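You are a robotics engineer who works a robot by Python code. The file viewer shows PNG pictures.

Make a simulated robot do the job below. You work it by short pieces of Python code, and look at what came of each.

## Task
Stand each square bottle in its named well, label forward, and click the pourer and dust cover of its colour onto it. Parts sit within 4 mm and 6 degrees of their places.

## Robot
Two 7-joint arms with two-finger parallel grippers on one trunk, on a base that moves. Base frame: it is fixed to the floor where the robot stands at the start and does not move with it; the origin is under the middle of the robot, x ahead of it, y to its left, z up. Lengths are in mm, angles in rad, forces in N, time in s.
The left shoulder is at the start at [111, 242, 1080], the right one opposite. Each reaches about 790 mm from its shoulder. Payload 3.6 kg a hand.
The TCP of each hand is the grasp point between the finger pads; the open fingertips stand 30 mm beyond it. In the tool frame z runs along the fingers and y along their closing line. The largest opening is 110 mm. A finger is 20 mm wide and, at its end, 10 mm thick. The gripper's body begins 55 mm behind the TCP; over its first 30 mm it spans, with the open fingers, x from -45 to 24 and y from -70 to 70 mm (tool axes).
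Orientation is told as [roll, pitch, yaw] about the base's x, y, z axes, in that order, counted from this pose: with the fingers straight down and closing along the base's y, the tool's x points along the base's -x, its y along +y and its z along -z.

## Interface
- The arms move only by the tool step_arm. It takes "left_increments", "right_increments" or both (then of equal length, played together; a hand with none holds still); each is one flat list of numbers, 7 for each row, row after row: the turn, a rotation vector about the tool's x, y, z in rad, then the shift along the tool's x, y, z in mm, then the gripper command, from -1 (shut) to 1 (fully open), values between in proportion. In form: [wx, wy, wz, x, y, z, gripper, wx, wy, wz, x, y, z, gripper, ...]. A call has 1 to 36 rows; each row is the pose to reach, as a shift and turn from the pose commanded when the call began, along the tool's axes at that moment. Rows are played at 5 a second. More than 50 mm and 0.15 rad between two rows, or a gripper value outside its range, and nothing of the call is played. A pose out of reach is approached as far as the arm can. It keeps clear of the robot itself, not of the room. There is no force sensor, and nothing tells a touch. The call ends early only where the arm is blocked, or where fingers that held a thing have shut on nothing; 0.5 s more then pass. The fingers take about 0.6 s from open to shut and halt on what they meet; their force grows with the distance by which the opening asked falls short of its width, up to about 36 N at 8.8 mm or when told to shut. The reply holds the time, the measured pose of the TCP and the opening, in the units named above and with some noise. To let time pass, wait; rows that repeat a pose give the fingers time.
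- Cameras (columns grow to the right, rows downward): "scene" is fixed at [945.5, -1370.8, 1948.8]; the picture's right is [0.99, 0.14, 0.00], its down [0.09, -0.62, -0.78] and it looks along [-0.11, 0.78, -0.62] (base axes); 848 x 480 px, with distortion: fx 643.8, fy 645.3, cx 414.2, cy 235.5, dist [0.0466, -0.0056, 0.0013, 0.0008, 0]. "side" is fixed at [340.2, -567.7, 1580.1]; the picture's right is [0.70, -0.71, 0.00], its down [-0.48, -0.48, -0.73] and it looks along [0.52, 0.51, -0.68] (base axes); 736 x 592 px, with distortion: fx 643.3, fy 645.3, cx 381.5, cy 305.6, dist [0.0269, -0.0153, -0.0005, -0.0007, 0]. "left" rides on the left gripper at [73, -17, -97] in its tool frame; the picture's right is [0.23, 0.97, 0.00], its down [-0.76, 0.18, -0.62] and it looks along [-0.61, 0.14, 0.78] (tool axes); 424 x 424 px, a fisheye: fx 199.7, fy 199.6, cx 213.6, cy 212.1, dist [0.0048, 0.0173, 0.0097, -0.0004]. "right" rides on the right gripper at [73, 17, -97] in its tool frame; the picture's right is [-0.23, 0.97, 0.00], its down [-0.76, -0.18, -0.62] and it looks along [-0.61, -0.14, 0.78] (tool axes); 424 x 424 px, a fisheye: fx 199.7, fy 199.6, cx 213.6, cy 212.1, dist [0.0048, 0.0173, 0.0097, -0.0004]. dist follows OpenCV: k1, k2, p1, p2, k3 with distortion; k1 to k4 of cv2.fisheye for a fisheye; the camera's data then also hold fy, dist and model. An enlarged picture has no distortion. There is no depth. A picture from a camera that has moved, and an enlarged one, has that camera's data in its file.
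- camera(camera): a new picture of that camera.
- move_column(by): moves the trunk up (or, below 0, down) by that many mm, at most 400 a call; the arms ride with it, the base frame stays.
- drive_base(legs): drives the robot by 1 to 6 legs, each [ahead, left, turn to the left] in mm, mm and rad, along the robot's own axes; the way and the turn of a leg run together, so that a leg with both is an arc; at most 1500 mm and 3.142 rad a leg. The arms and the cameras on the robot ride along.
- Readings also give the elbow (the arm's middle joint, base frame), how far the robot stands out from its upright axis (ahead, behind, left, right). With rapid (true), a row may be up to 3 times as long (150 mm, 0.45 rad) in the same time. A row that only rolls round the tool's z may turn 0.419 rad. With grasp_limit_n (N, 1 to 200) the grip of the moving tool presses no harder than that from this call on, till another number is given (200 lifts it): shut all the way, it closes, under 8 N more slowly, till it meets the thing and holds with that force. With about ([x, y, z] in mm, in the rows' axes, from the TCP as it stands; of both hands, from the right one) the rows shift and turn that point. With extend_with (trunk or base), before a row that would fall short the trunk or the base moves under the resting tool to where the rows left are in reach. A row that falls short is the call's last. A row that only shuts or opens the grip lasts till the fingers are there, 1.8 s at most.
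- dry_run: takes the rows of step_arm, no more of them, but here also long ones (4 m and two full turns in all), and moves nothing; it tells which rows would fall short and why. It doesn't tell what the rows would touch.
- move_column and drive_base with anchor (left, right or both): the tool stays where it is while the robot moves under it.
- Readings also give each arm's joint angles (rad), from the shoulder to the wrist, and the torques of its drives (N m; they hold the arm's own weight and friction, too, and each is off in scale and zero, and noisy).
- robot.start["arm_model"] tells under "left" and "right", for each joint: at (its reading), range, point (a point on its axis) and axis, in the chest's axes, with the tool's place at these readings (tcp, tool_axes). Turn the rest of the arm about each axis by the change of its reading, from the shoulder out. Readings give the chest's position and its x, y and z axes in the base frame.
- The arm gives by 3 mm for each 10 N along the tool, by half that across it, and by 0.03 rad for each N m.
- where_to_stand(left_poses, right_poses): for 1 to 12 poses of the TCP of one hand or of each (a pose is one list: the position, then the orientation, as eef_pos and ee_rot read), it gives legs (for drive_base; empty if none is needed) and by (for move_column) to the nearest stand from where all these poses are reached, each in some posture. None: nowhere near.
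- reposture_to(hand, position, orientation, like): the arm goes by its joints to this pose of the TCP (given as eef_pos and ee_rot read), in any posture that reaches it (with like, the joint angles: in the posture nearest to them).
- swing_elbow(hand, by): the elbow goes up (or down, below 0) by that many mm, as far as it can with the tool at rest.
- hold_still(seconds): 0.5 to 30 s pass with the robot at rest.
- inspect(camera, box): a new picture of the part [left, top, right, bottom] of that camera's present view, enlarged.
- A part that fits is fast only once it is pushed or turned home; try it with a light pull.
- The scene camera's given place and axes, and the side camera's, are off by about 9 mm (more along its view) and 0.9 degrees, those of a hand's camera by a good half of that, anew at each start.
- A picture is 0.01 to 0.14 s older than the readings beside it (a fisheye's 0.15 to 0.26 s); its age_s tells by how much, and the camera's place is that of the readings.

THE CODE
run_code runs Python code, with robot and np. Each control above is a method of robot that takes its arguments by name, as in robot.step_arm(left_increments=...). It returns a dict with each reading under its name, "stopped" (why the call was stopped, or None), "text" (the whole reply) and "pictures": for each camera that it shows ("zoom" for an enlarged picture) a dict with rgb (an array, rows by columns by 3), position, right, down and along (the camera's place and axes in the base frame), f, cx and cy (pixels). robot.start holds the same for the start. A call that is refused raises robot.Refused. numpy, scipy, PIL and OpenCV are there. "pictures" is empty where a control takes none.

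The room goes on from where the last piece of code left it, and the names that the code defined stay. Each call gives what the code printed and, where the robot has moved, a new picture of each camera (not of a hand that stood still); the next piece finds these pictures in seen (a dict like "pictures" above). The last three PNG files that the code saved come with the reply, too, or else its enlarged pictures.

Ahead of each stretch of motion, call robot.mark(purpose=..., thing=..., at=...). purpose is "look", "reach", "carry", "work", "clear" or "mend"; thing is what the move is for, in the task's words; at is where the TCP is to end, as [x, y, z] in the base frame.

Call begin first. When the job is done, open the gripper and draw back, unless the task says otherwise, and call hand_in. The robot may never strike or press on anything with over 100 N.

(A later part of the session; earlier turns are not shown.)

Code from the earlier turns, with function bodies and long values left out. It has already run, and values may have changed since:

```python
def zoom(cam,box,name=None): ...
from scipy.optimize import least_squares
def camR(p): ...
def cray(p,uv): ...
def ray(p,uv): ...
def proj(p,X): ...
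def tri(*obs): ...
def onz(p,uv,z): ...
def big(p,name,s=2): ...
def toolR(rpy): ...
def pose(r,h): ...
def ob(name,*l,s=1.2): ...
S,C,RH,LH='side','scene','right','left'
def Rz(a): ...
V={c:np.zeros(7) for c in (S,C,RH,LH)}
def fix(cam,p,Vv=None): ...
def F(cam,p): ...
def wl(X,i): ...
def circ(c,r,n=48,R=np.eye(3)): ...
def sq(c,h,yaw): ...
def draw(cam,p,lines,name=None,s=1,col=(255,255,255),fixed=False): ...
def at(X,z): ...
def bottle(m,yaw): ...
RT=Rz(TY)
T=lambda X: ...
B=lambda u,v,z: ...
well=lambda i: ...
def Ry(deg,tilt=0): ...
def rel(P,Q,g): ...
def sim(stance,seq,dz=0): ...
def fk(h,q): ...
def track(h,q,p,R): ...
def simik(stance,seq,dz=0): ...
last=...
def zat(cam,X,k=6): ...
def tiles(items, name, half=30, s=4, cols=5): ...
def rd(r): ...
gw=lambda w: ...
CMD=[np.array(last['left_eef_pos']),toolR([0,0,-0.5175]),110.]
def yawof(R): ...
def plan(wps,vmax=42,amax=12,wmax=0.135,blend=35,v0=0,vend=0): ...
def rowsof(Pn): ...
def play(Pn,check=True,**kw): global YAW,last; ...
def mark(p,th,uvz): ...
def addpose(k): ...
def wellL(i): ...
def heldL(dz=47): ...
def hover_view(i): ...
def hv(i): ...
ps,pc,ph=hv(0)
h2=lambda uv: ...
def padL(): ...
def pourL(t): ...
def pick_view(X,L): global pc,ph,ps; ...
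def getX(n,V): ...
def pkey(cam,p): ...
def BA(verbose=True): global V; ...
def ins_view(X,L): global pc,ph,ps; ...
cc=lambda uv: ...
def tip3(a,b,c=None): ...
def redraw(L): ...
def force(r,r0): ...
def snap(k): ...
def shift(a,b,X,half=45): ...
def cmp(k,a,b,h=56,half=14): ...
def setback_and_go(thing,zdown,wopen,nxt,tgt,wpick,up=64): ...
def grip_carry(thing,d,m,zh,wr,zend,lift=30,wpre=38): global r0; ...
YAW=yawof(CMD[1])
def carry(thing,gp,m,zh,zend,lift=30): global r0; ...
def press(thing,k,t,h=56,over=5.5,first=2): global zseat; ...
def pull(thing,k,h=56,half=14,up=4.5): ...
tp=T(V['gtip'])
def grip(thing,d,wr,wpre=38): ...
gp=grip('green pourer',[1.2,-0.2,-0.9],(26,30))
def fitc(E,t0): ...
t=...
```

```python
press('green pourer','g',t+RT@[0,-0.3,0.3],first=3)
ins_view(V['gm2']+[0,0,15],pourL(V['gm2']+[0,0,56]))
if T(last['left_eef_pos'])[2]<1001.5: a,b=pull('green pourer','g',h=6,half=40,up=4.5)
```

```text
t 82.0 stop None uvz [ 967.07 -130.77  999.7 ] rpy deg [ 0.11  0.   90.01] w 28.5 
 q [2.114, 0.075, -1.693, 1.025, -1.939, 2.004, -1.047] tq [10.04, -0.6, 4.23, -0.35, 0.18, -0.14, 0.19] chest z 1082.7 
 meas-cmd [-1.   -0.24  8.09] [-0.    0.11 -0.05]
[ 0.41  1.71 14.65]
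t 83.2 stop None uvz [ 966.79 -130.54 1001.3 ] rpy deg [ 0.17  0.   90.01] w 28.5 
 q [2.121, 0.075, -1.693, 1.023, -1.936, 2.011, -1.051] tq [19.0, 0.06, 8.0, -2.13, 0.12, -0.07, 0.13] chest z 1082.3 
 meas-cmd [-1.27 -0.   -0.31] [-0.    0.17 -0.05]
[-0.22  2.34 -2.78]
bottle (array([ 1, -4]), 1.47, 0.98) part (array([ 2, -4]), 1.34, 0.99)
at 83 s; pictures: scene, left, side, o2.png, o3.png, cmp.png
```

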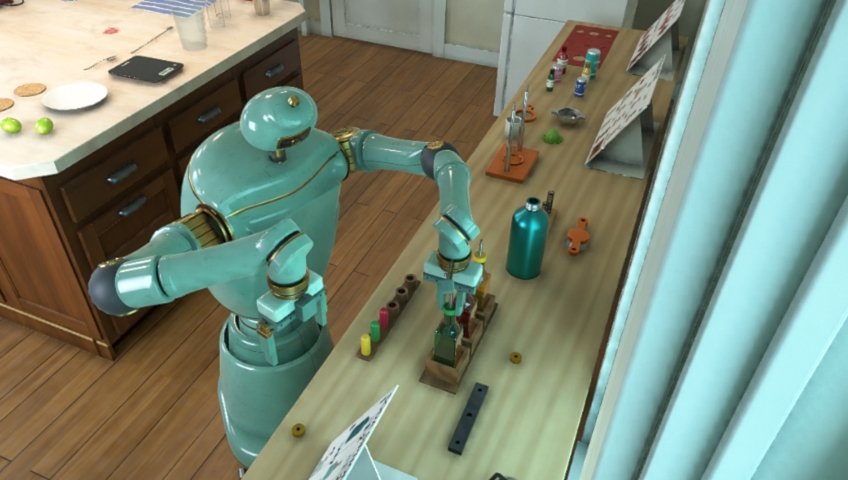

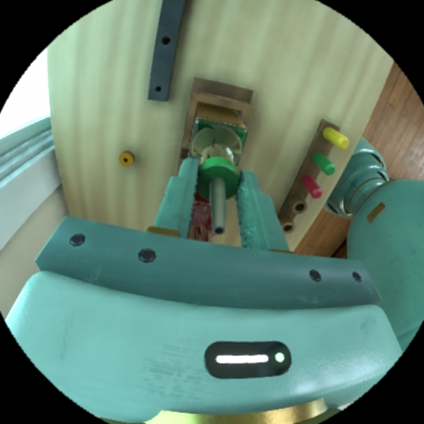

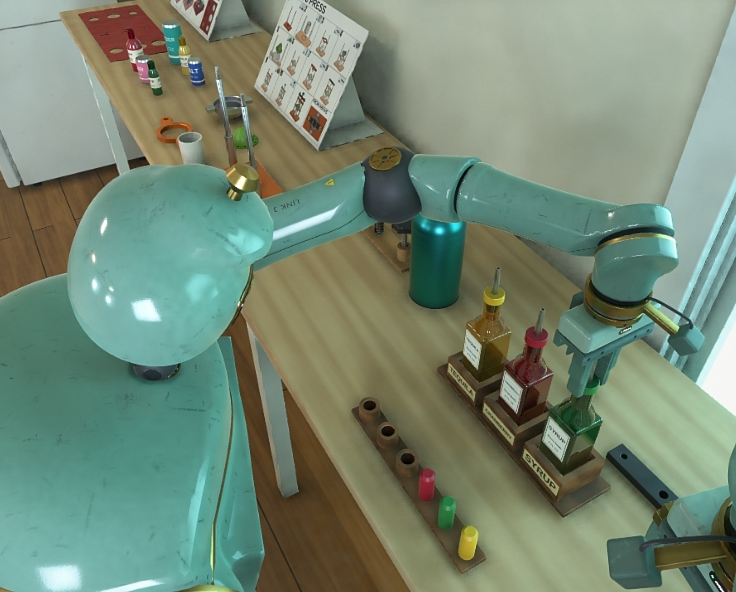

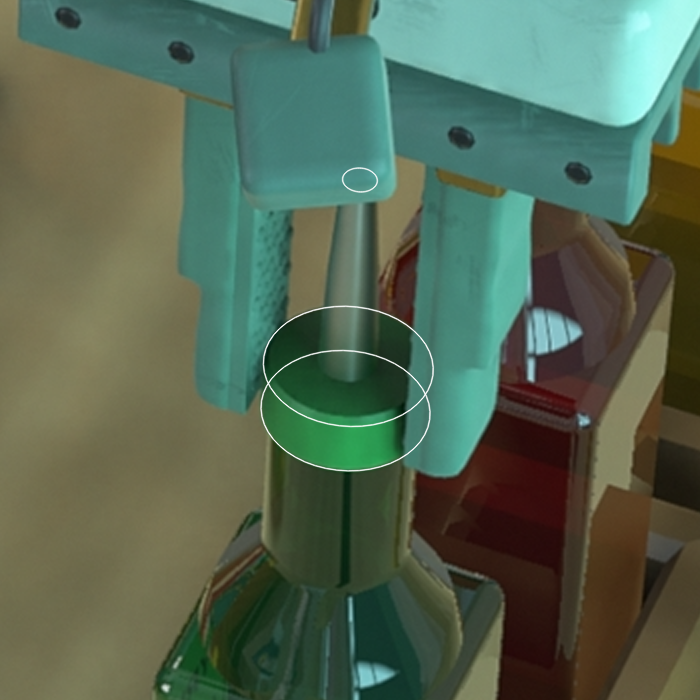

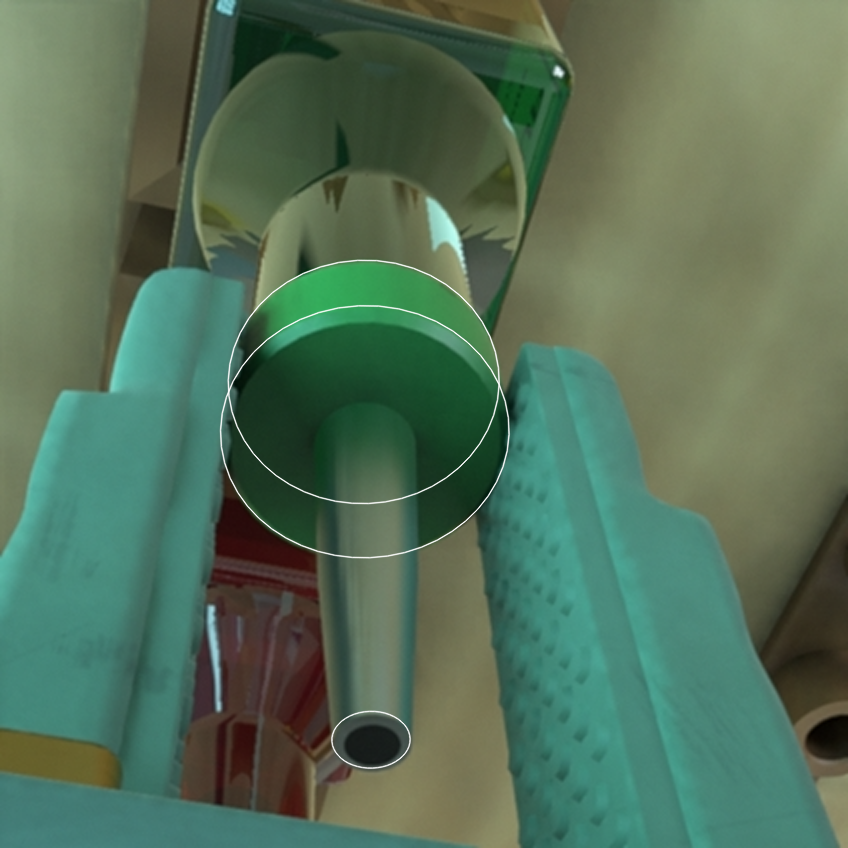

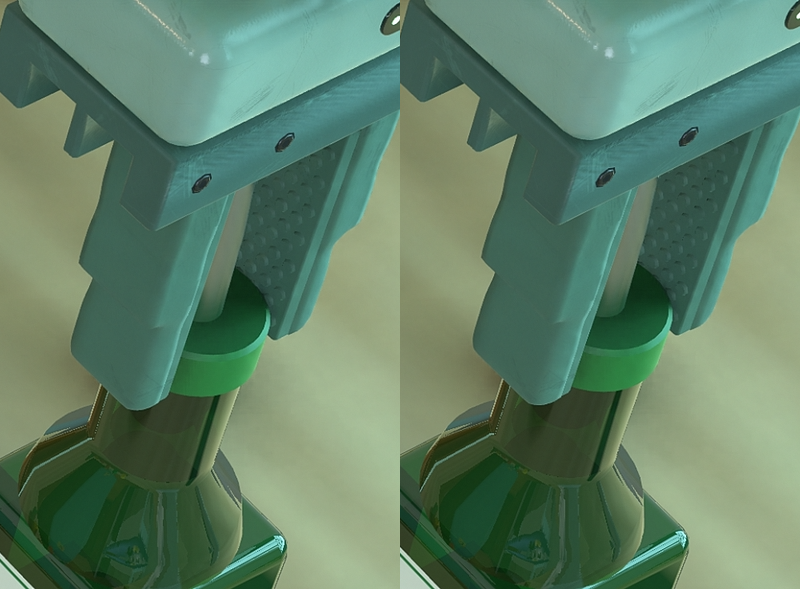

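```python
tp=T(V['ycov'])
setback_and_go('green pourer',zseat+0.5,50,'yellow dust cover',at(tp+[1,0,0],828),44)
def covL(t): return [circ(t,7),circ(t-[0,0,4],10.4),circ(t-[0,0,52],10.4)]
pick_view(at(V['ycov'],820),covL(V['ycov']))
IT2=[(cam,zat(cam,V[k+'m2']+[0,0,56]),V[k+'m2']+[0,0,56],k) for cam in (S,C) for k in 'yrg']
g2=tiles([(a,b,c,a+str(d)) for a,b,c,d in IT2],'t2',half=25,s=5,cols=3)
```

```text
t 84.1 stop None uvz [ 966.14 -130.41 1000.  ] rpy deg [ 0.29  0.   90.01] w 28.5 
 q [2.117, 0.075, -1.693, 1.023, -1.936, 2.005, -1.049] tq [17.5, 0.22, 6.79, -1.9, -0.13, -0.06, 0.16] chest z 1082.4 
 meas-cmd [-1.93  0.13  2.39] [-0.    0.29 -0.05]
t 84.7 stop None uvz [ 966.12 -132.59  997.2 ] rpy deg [ 0.29  0.   90.01] w 50.7 
 q [2.115, 0.075, -1.693, 1.025, -1.936, 2.004, -1.045] tq [18.0, -0.18, 7.38, -1.94, 0.11, -0.09, 0.12] chest z 1082.4 
 meas-cmd [-1.95 -2.06 -0.41] [-0.    0.29 -0.05]
t 88.6 stop None uvz [ 776.18 -165.42  828.3 ] rpy deg [-0.   -0.06 90.06] w 44.3 
 q [1.751, 0.045, -1.684, 1.689, -2.208, 1.766, -0.218] tq [14.15, -1.17, 8.97, 0.22, -0.05, -0.24, 0.16] chest z 1083.7 
 meas-cmd [-2.27  1.23  0.3 ] [0.06 0.   0.01]
[ 841.12  115.3  1052.7 ]
at 89 s; pictures: scene, left, side, o2.png, o3.png, t2.png
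```

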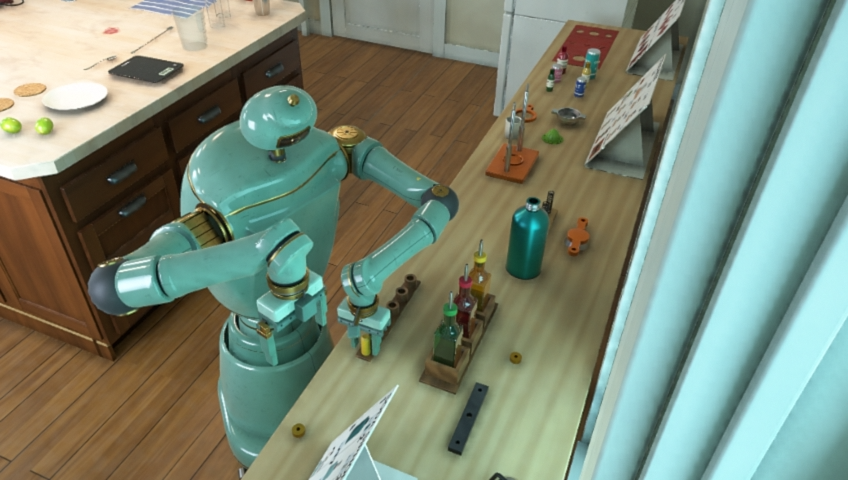

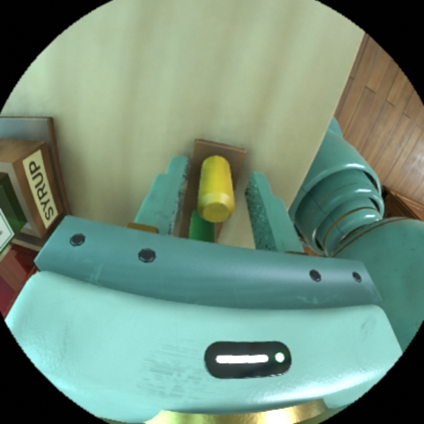

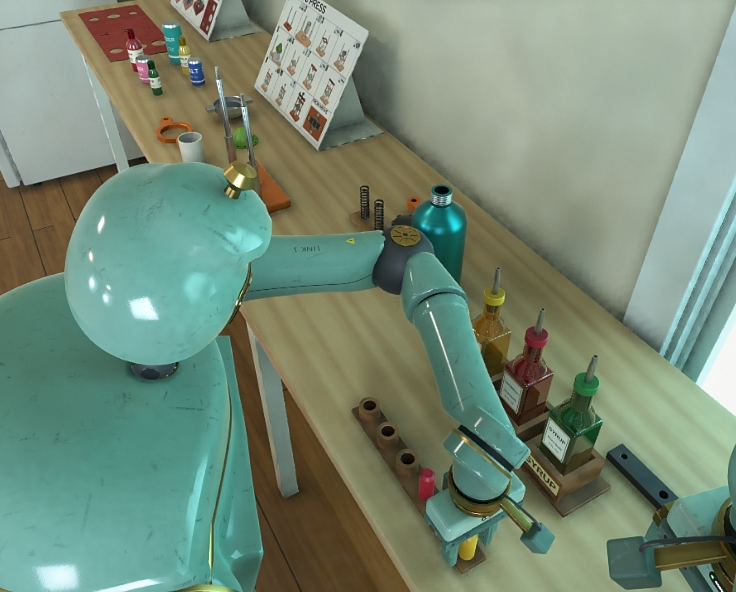

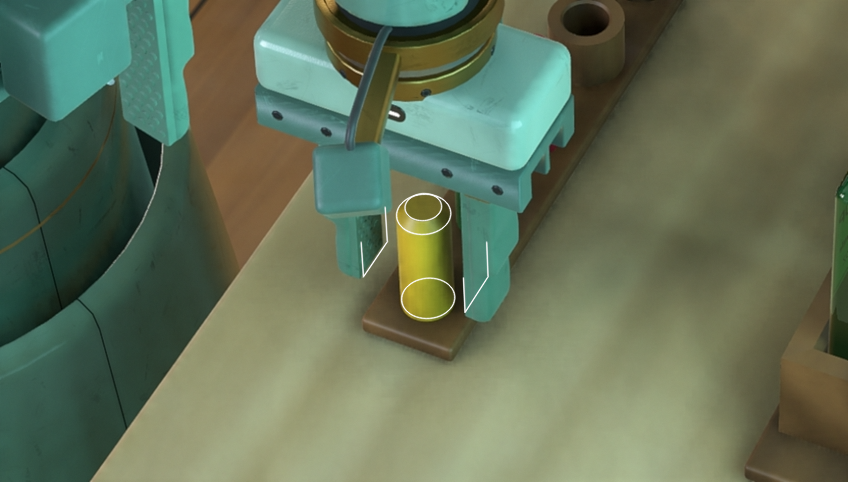

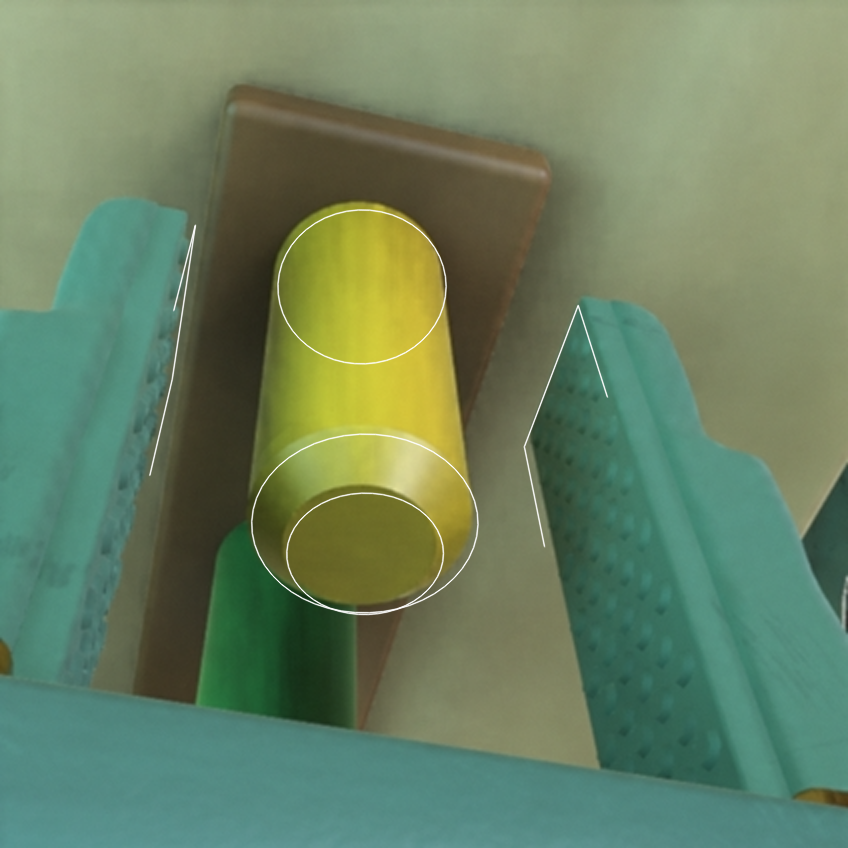

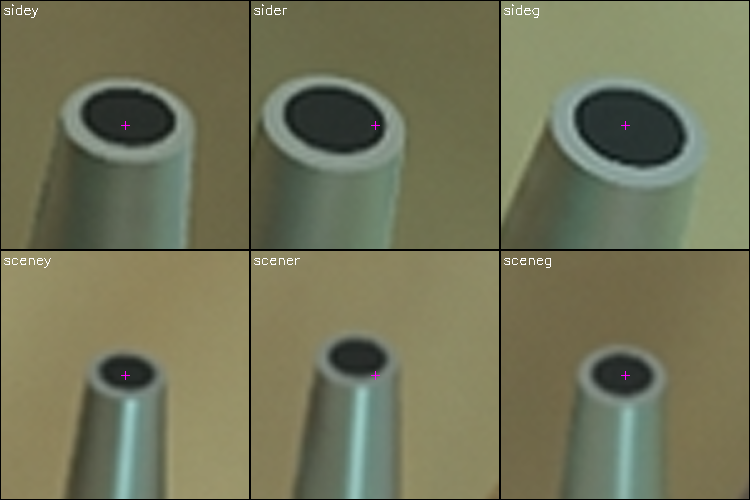

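```python
TIP={}
for i,(k,a,b) in enumerate([('y',(128,117),(126.5,372)),('r',(334,120),(357.5,356.5)),('g',(629.5,128),(622.5,373.5))]):
    TIP[k],e=tri((F(S,IT2[i][1]),g2(i,*a)),(F(C,IT2[i+3][1]),g2(i+3,*b)));print(k,T(TIP[k]),e)
    V[k+'m2']=TIP[k]-[0,0,56]
CMD[0]=CMD[0]+RT@[-1.8,0.3,0.5]
gp=grip('yellow dust cover',[1.2,-0.8,0],(17,23),wpre=29)
carry('yellow dust cover',gp,T(TIP['y']),1070,1019,lift=45)
ins_view(TIP['y']+[0,0,10],[circ(TIP['y'],3)])
```

```text
y [ 967.55   59.36 1022.55] [0.04 0.04]
r [ 966.24  -35.34 1022.6 ] [0.04 0.04]
g [ 966.57 -130.18 1022.43] [0.07 0.07]
t 89.2 stop None uvz [ 777.34 -167.38  828.5 ] rpy deg [ 0.06 -0.06 90.06] w 20.3 
 q [1.752, 0.045, -1.682, 1.686, -2.204, 1.766, -0.223] tq [14.46, -1.86, 9.06, 0.66, 0.02, -0.13, 0.19] chest z 1083.7 
 meas-cmd [-0.5  -0.23  0.  ] [0.06 0.06 0.01]
t 93.3 stop None uvz [ 968.38   59.21 1069.3 ] rpy deg [ 0.06 -0.06 90.06] w 20.3 
 q [2.321, 0.616, -1.737, 1.466, -1.937, 2.159, -1.229] tq [15.31, -3.04, 8.45, -2.03, 0.12, -0.16, 0.2] chest z 1083.3 
 meas-cmd [ 0.82 -0.15 -0.7 ] [0.06 0.06 0.01]
at 93 s; pictures: scene, left, side, o1.png, o2.png, o3.png
```

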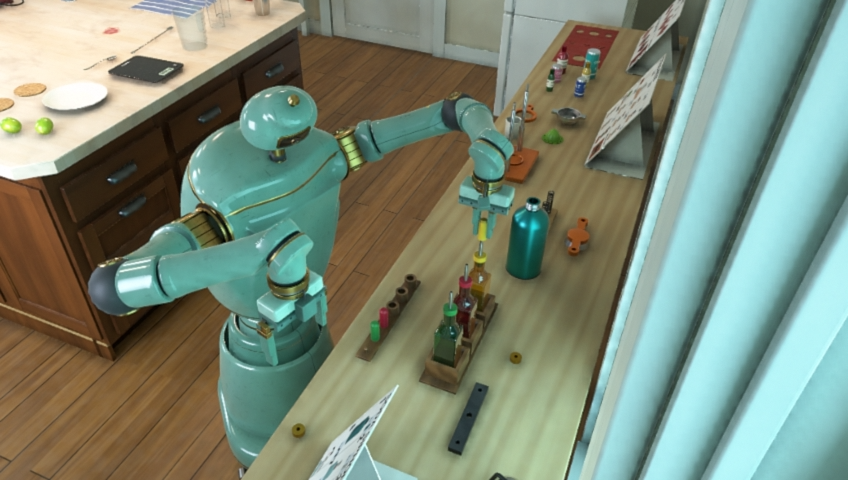

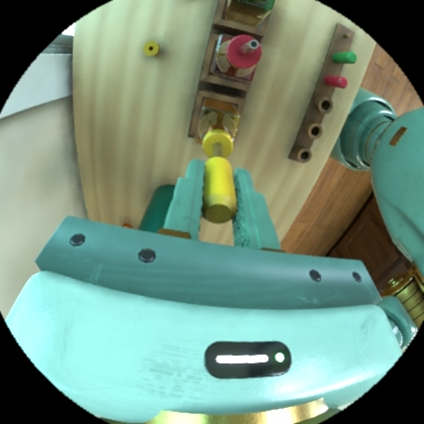

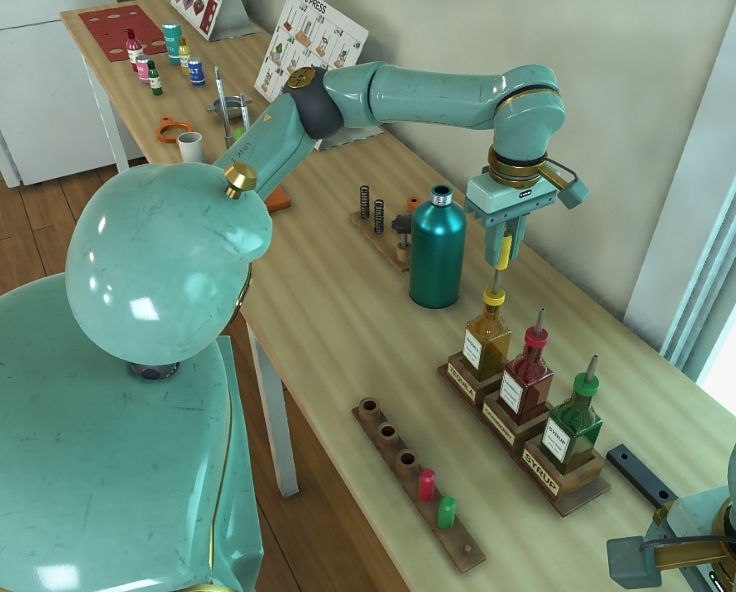

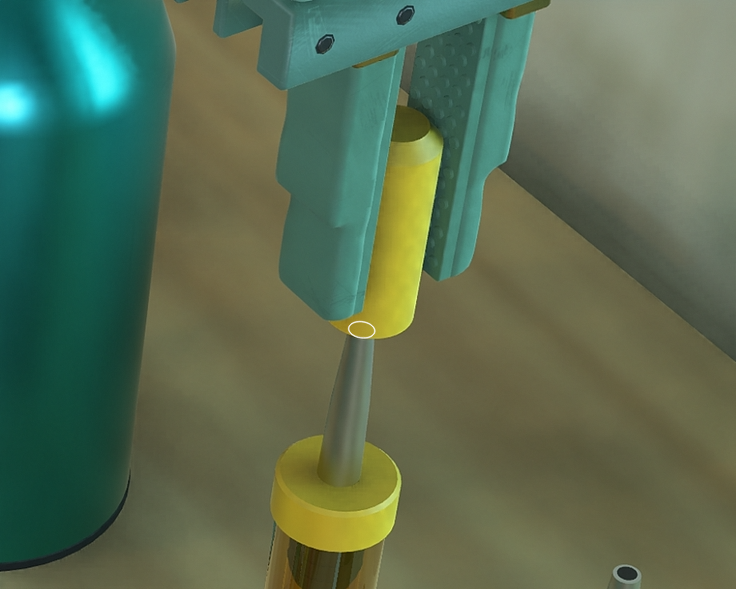

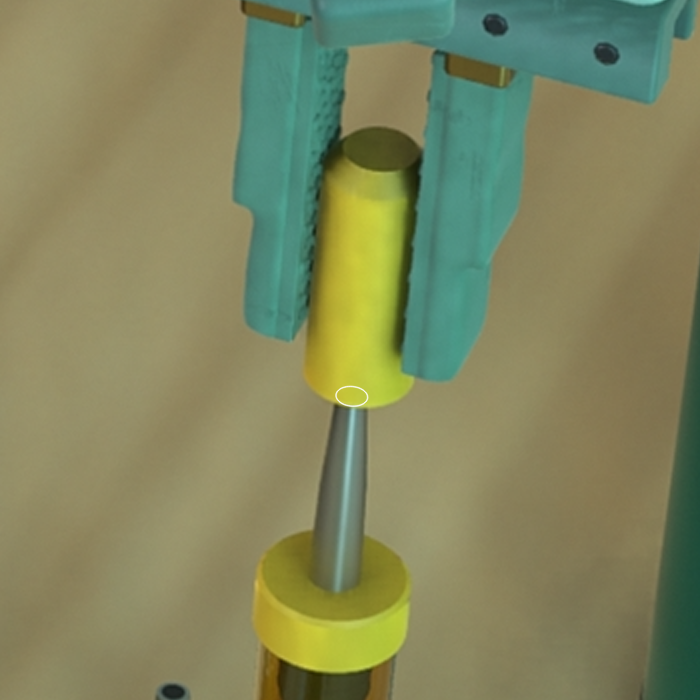

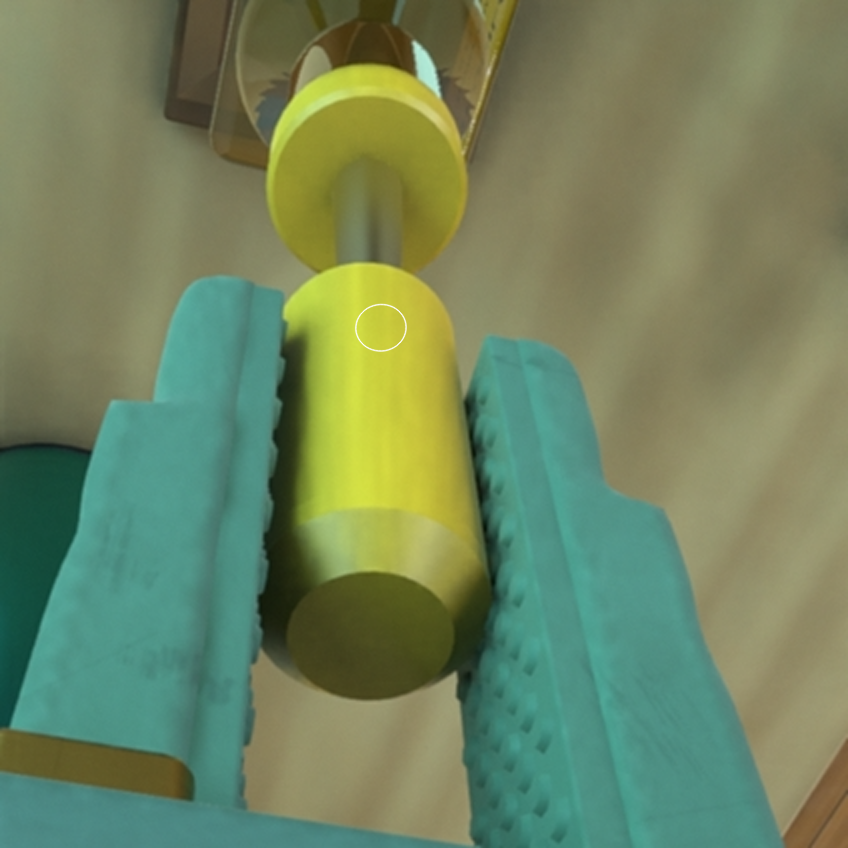

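```python
t=tip3((401,123),(381,149),(370,636))
t2=fitc([(S,(430,126),0,7),(S,(404,141),0,7),(S,(398,105),0,7),(S,(375,339),-52,10.4),(S,(412,315),-52,10.4),(C,(381,127),0,7),(C,(343,148),0,7),(C,(381,171),0,7),(C,(362,409),-52,10.4),(C,(305,372),-52,10.4)],t)
print(T(t-TIP['y']),T(t2-TIP['y']))
redraw(covL(t2)+pourL(TIP['y']))
```

```text
2cam [ 968.75   58.89 1081.75] [0.22 0.22]
3cam [ 969.13   59.29 1081.43] [0.29 0.51 0.51]
[ 968.44   59.41 1080.99] [ 0.08 -0.67  0.17  1.43 -0.12  0.63 -0.21 -0.96  1.28 -0.19]
[ 1.19 -0.47 59.19] [ 0.89  0.06 58.44]
at 93 s; pictures: o1.png, o2.png, o3.png
```

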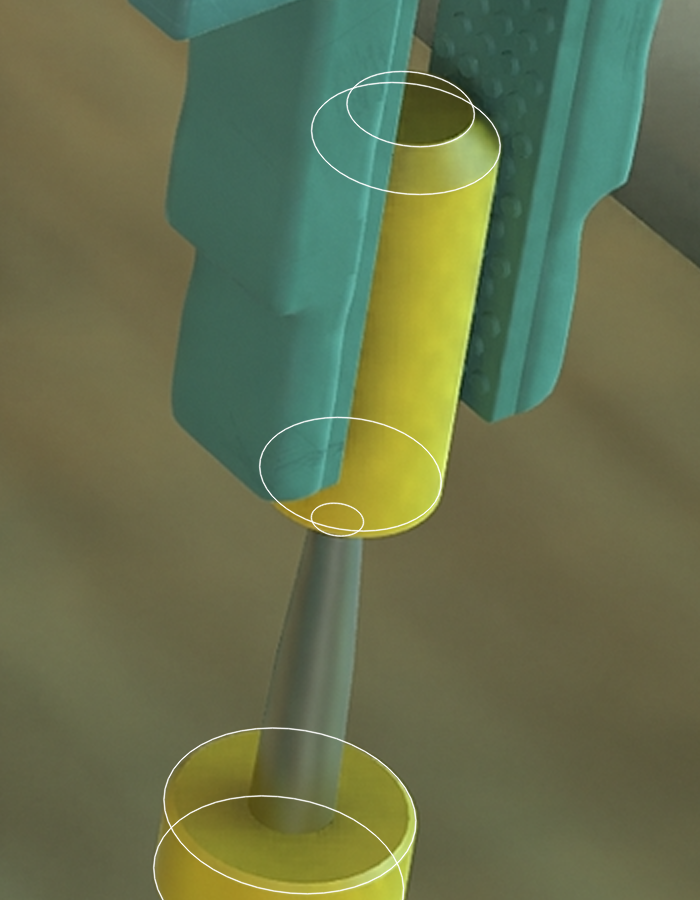

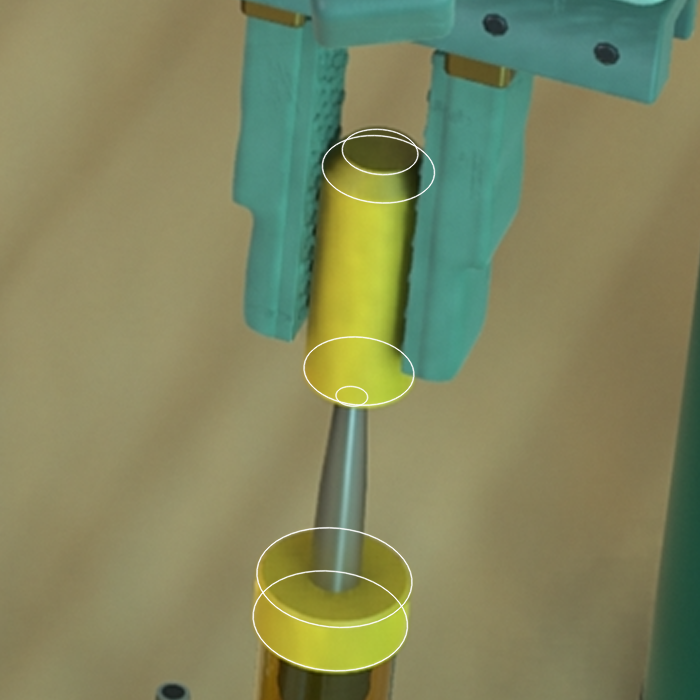

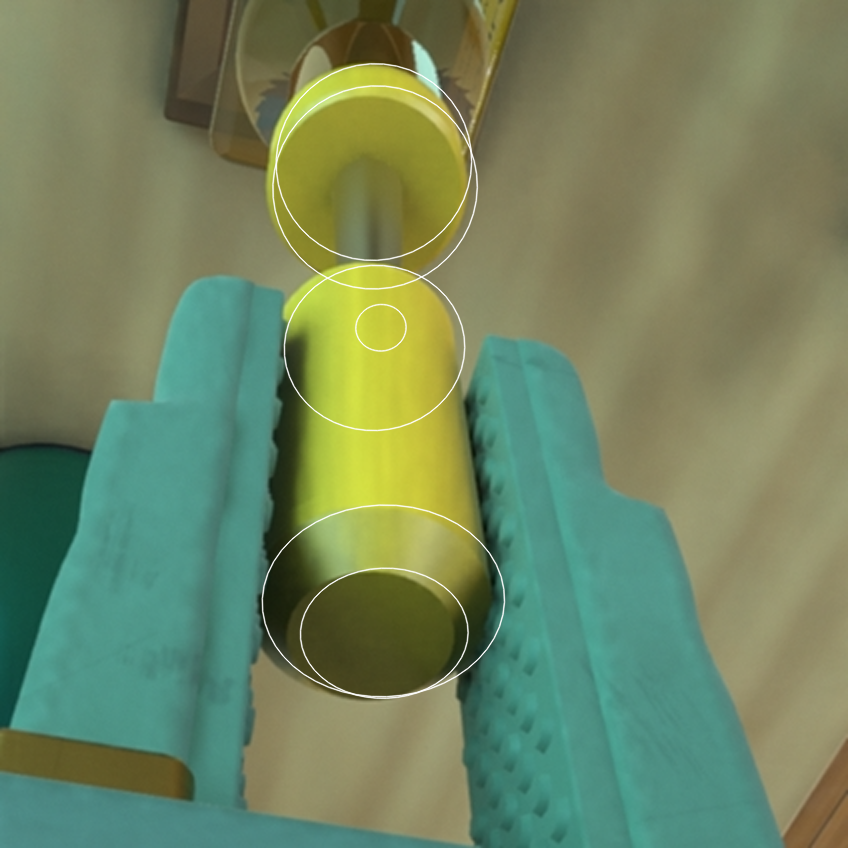

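```python
def covL(t): return [circ(t,7),circ(t-[0,0,4],10.4),circ(t-[0,0,53.3],10.4)]
press('yellow dust cover','y',TIP['y']+RT@[1.1,-0.3,59],h=65.3,first=3)
ins_view(V['ym2']+[0,0,30],covL(V['ym2']+[0,0,65.3]))
```

```text
t 96.0 stop None uvz [ 967.35   59.54 1021.2 ] rpy deg [-0.29 -0.06 90.12] w 20.3 
 q [2.215, 0.66, -1.717, 1.562, -1.96, 2.049, -1.119] tq [10.2, -3.42, 4.82, -0.26, 0.56, 0.06, 0.13] chest z 1083.5 
 meas-cmd [ 0.89 -0.11  6.4 ] [ 0.06 -0.29  0.07]
[ 2.72 -0.33 11.42]
at 96 s; pictures: scene, left, side, o1.png, o2.png, o3.png
```

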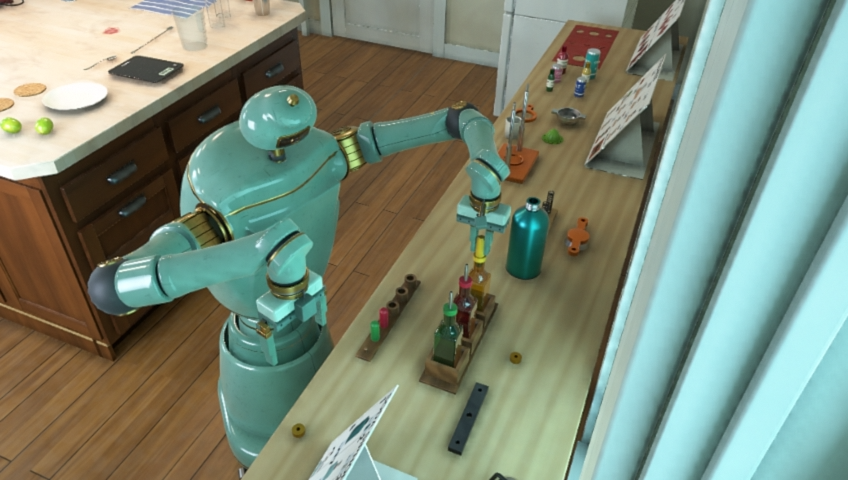

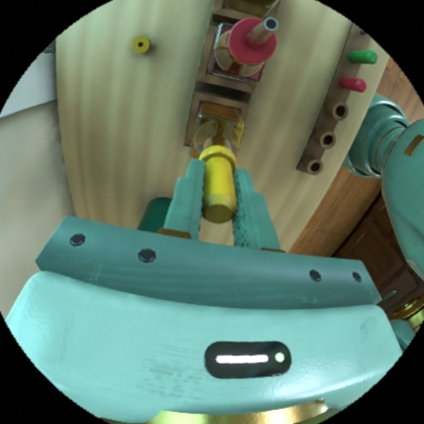

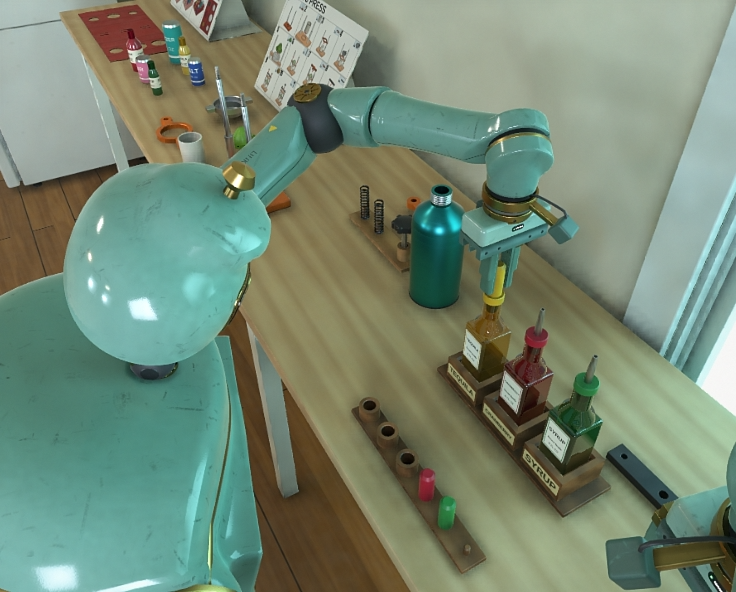

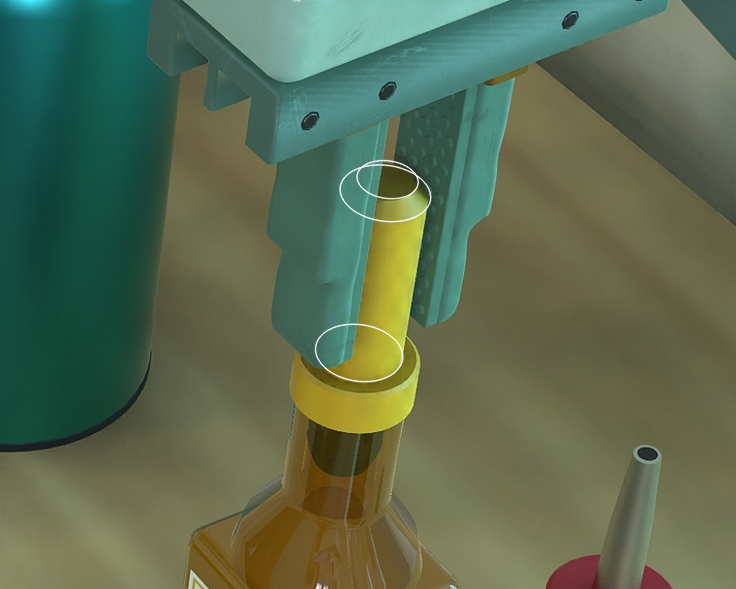

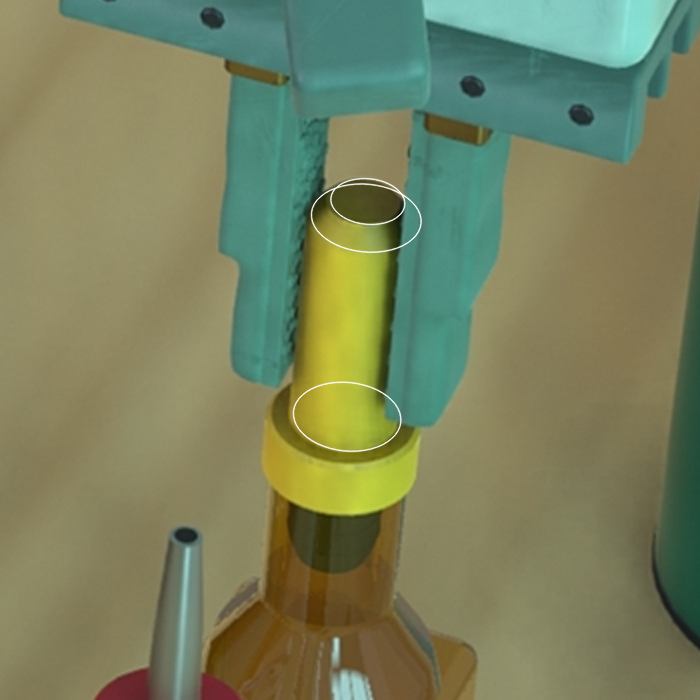

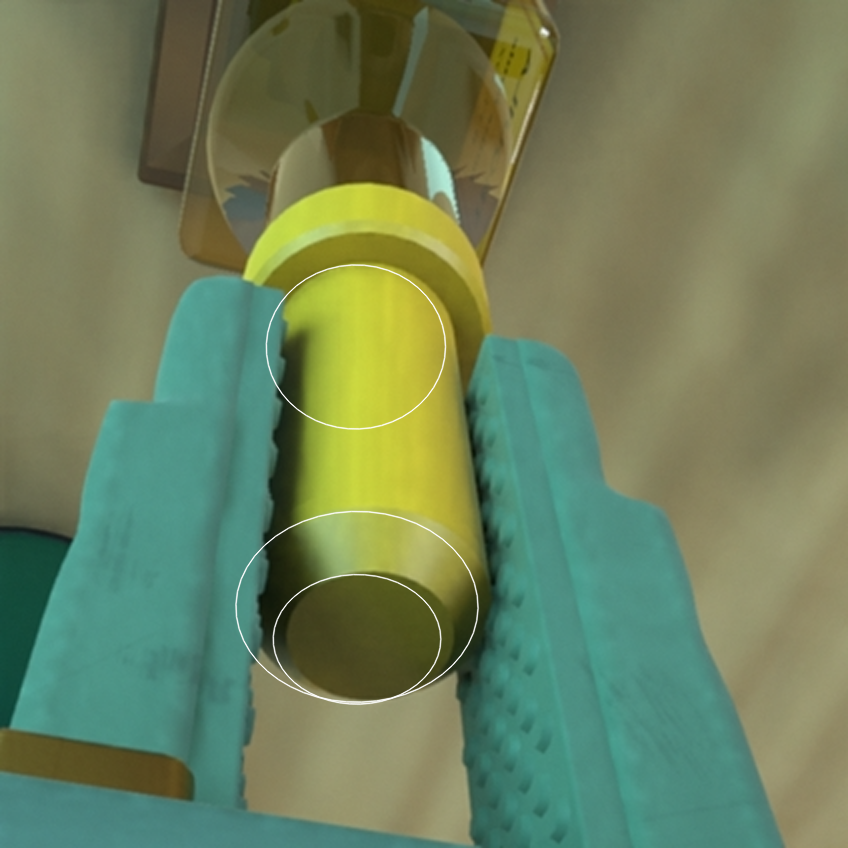

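```python
a,b=pull('yellow dust cover','y',h=62,half=35,up=4.5)
```

```text
t 97.0 stop None uvz [ 966.82   57.32 1025.7 ] rpy deg [ 0.06 -0.17 90.12] w 20.3 
 q [2.227, 0.654, -1.721, 1.557, -1.955, 2.061, -1.124] tq [16.72, -2.76, 9.38, -2.15, 0.13, -0.05, 0.12] chest z 1083.2 
 meas-cmd [ 0.37 -2.34  0.9 ] [0.17 0.06 0.07]
[ 0.66 -0.75 -3.31]
bottle (array([ 0, -7]), 2.53, 0.96) part (array([ 3, -9]), 2.75, 0.99)
at 97 s; pictures: scene, left, side, cmp.png
```

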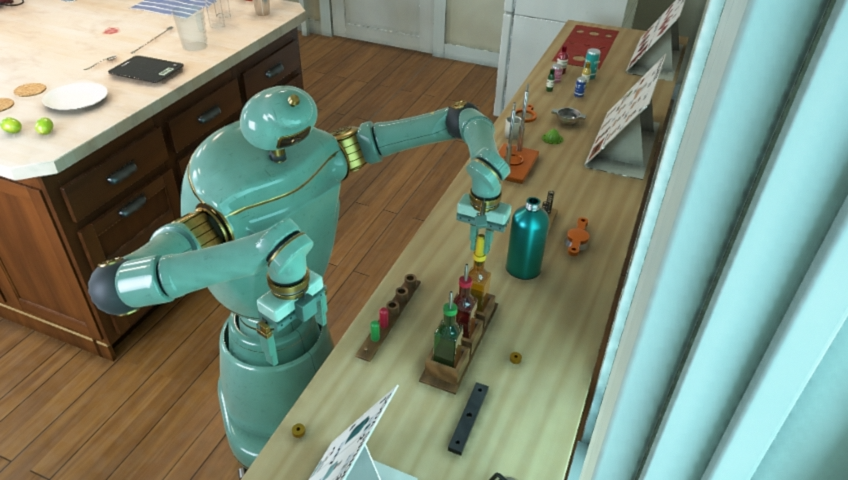

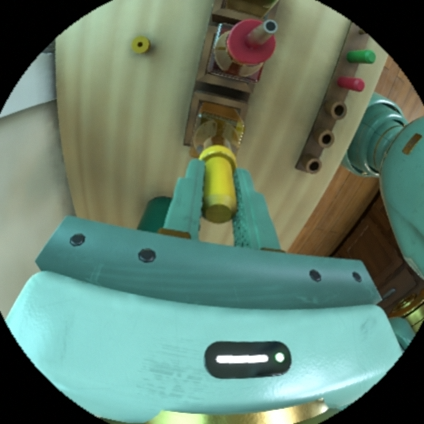

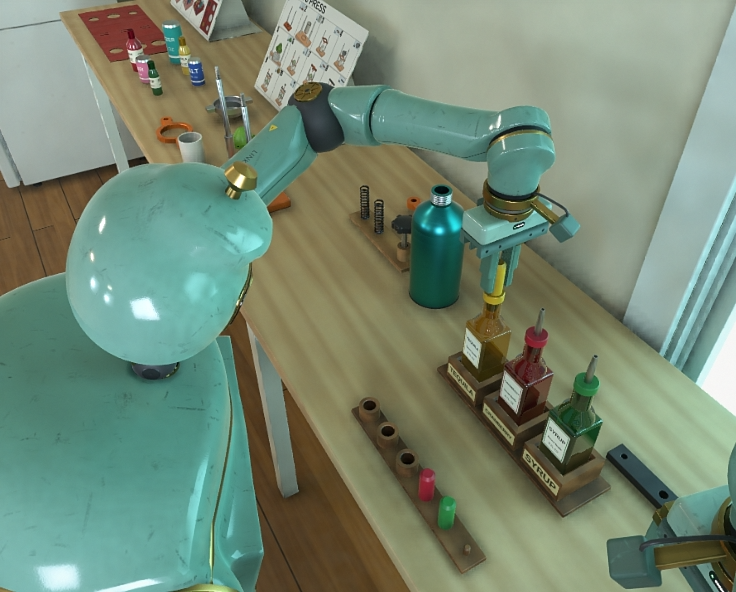

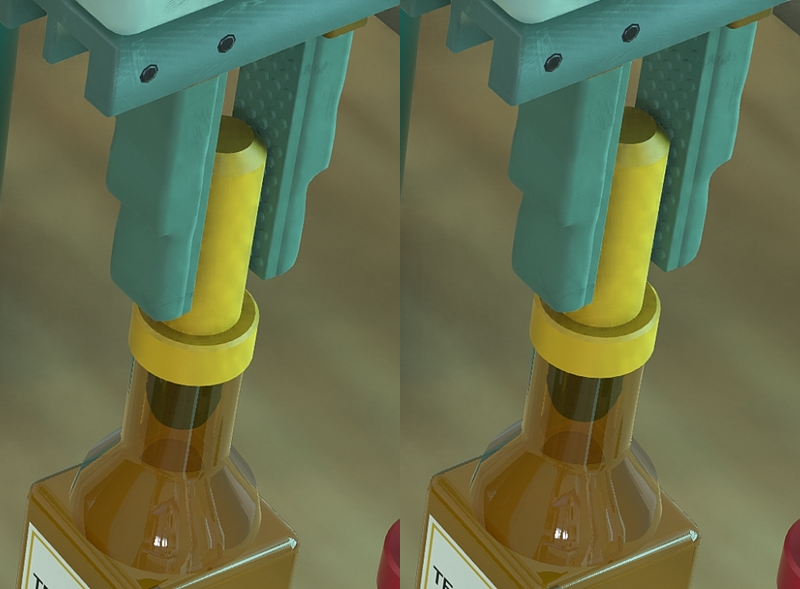

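```python
tp=T(V['rcov'])
setback_and_go('yellow dust cover',zseat+0.3,44,'red dust cover',at(tp+[0.3,0,0],828),44,up=54)
pick_view(at(V['rcov'],820),covL(V['rcov']))
```

```text
t 97.7 stop None uvz [ 967.85   59.99 1020.2 ] rpy deg [ 0.17 -0.17 90.01] w 20.3 
 q [2.218, 0.658, -1.719, 1.562, -1.957, 2.054, -1.121] tq [16.58, -2.75, 9.07, -1.82, 0.04, -0.06, 0.18] chest z 1083.3 
 meas-cmd [ 1.39  0.33 -0.4 ] [ 0.17  0.17 -0.05]
t 98.3 stop None uvz [ 967.55   59.19 1021.6 ] rpy deg [ 0.17 -0.17 90.01] w 44.2 
 q [2.22, 0.658, -1.721, 1.56, -1.957, 2.054, -1.124] tq [15.02, -1.78, 8.57, -1.74, 0.03, -0.16, 0.17] chest z 1083.3 
 meas-cmd [ 1.1  -0.47  1.  ] [ 0.17  0.17 -0.05]
t 102.3 stop None uvz [777.28 -71.5  827.9 ] rpy deg [ 0.17 -0.17 90.12] w 44.2 
 q [1.747, 0.342, -1.689, 2.026, -2.257, 1.78, -0.182] tq [13.03, -1.65, 8.62, 0.62, -0.06, -0.22, 0.16] chest z 1083.2 
 meas-cmd [-0.17 -0.38 -0.1 ] [0.17 0.17 0.07]
[ 856.1   203.73 1047.8 ]
at 102 s; pictures: scene, left, side, o1.png, o2.png, o3.png
```

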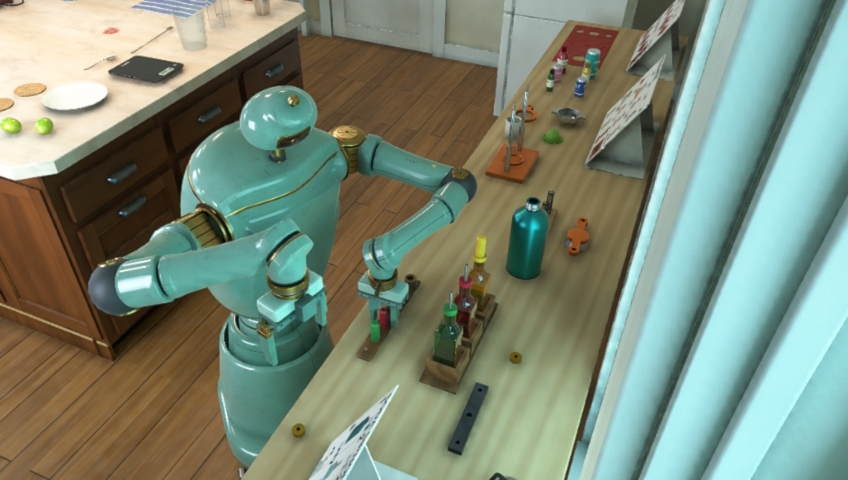

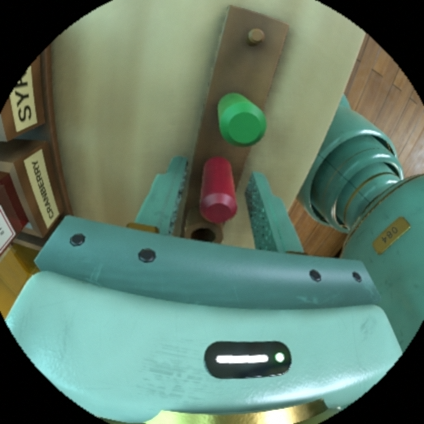

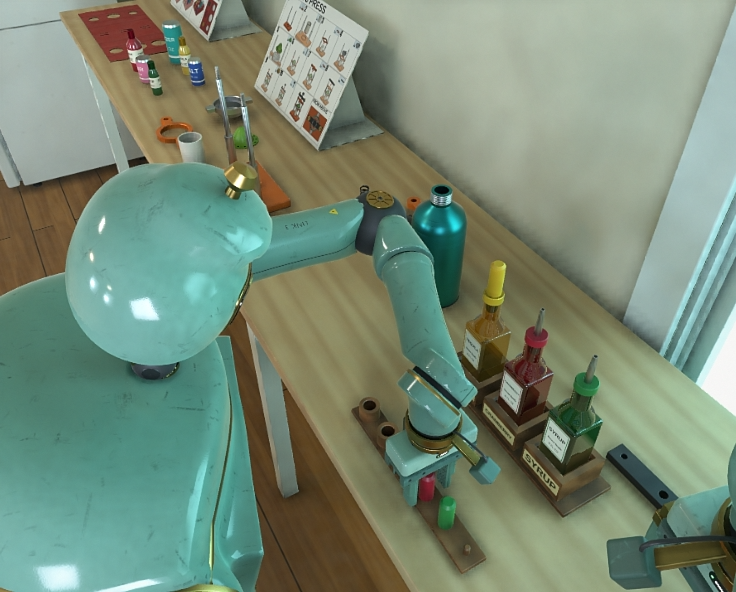

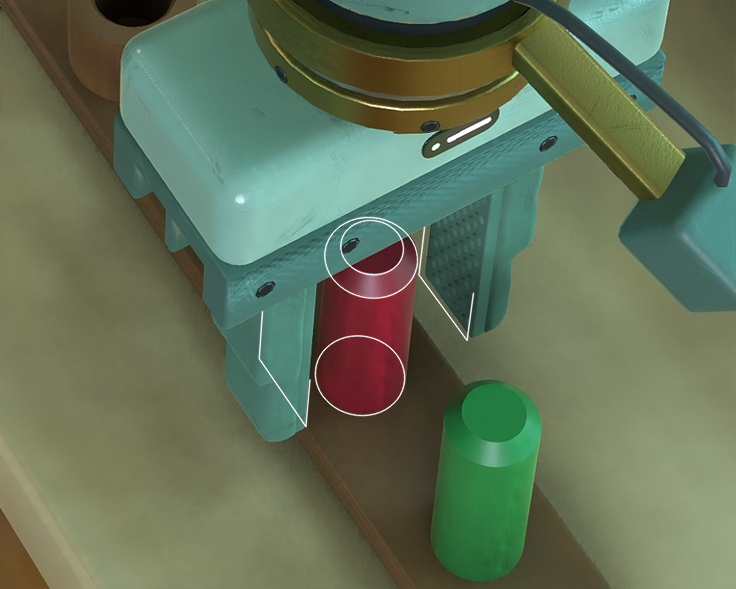

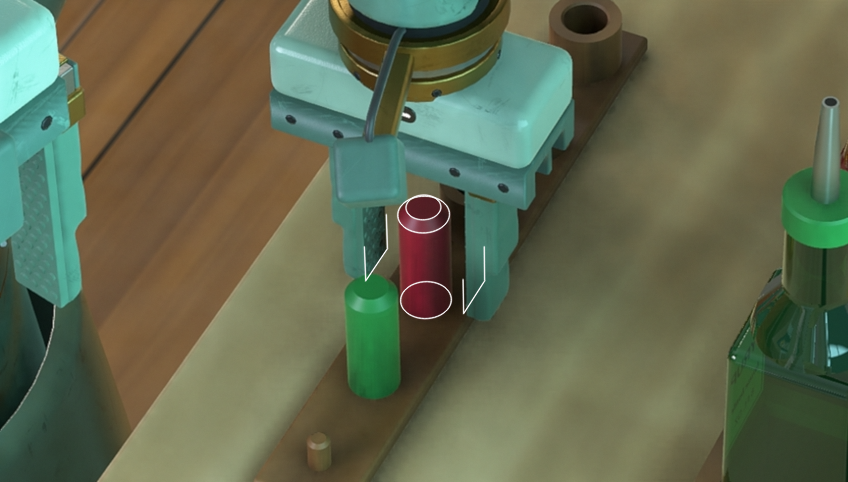

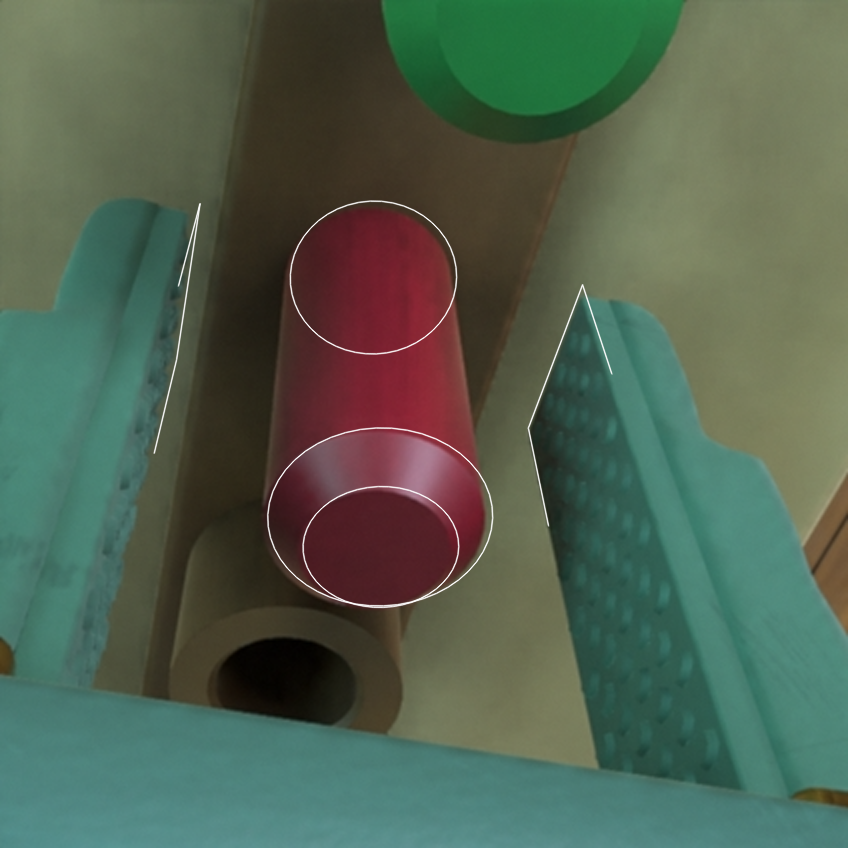

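```python
gp=grip('red dust cover',[0,-0.3,0],(17,23),wpre=29)
carry('red dust cover',gp,T(TIP['r'])+[-0.4,0,0],1070,1020,lift=25)
ins_view(TIP['r']+[0,0,10],[]);redraw(covL(TIP['r']+[0,0,59])+pourL(TIP['r']))
```

```text
t 103.2 stop None uvz [777.41 -71.57 828.2 ] rpy deg [ 0.34 -0.17 90.18] w 20.3 
 q [1.747, 0.342, -1.689, 2.025, -2.253, 1.78, -0.183] tq [13.83, -1.78, 8.76, 0.51, 0.11, -0.12, 0.12] chest z 1083.2 
 meas-cmd [-0.04 -0.15  0.2 ] [0.17 0.34 0.13]
t 106.5 stop None uvz [ 966.29  -37.17 1069.8 ] rpy deg [ 0.34 -0.29 90.18] w 20.3 
 q [2.281, 0.342, -1.716, 1.255, -1.904, 2.131, -1.147] tq [16.62, -0.34, 7.97, -2.01, -0.01, -0.22, 0.2] chest z 1083.2 
 meas-cmd [ 0.45 -1.82 -0.2 ] [0.29 0.34 0.13]
at 107 s; pictures: scene, left, side, o1.png, o2.png, o3.png
```

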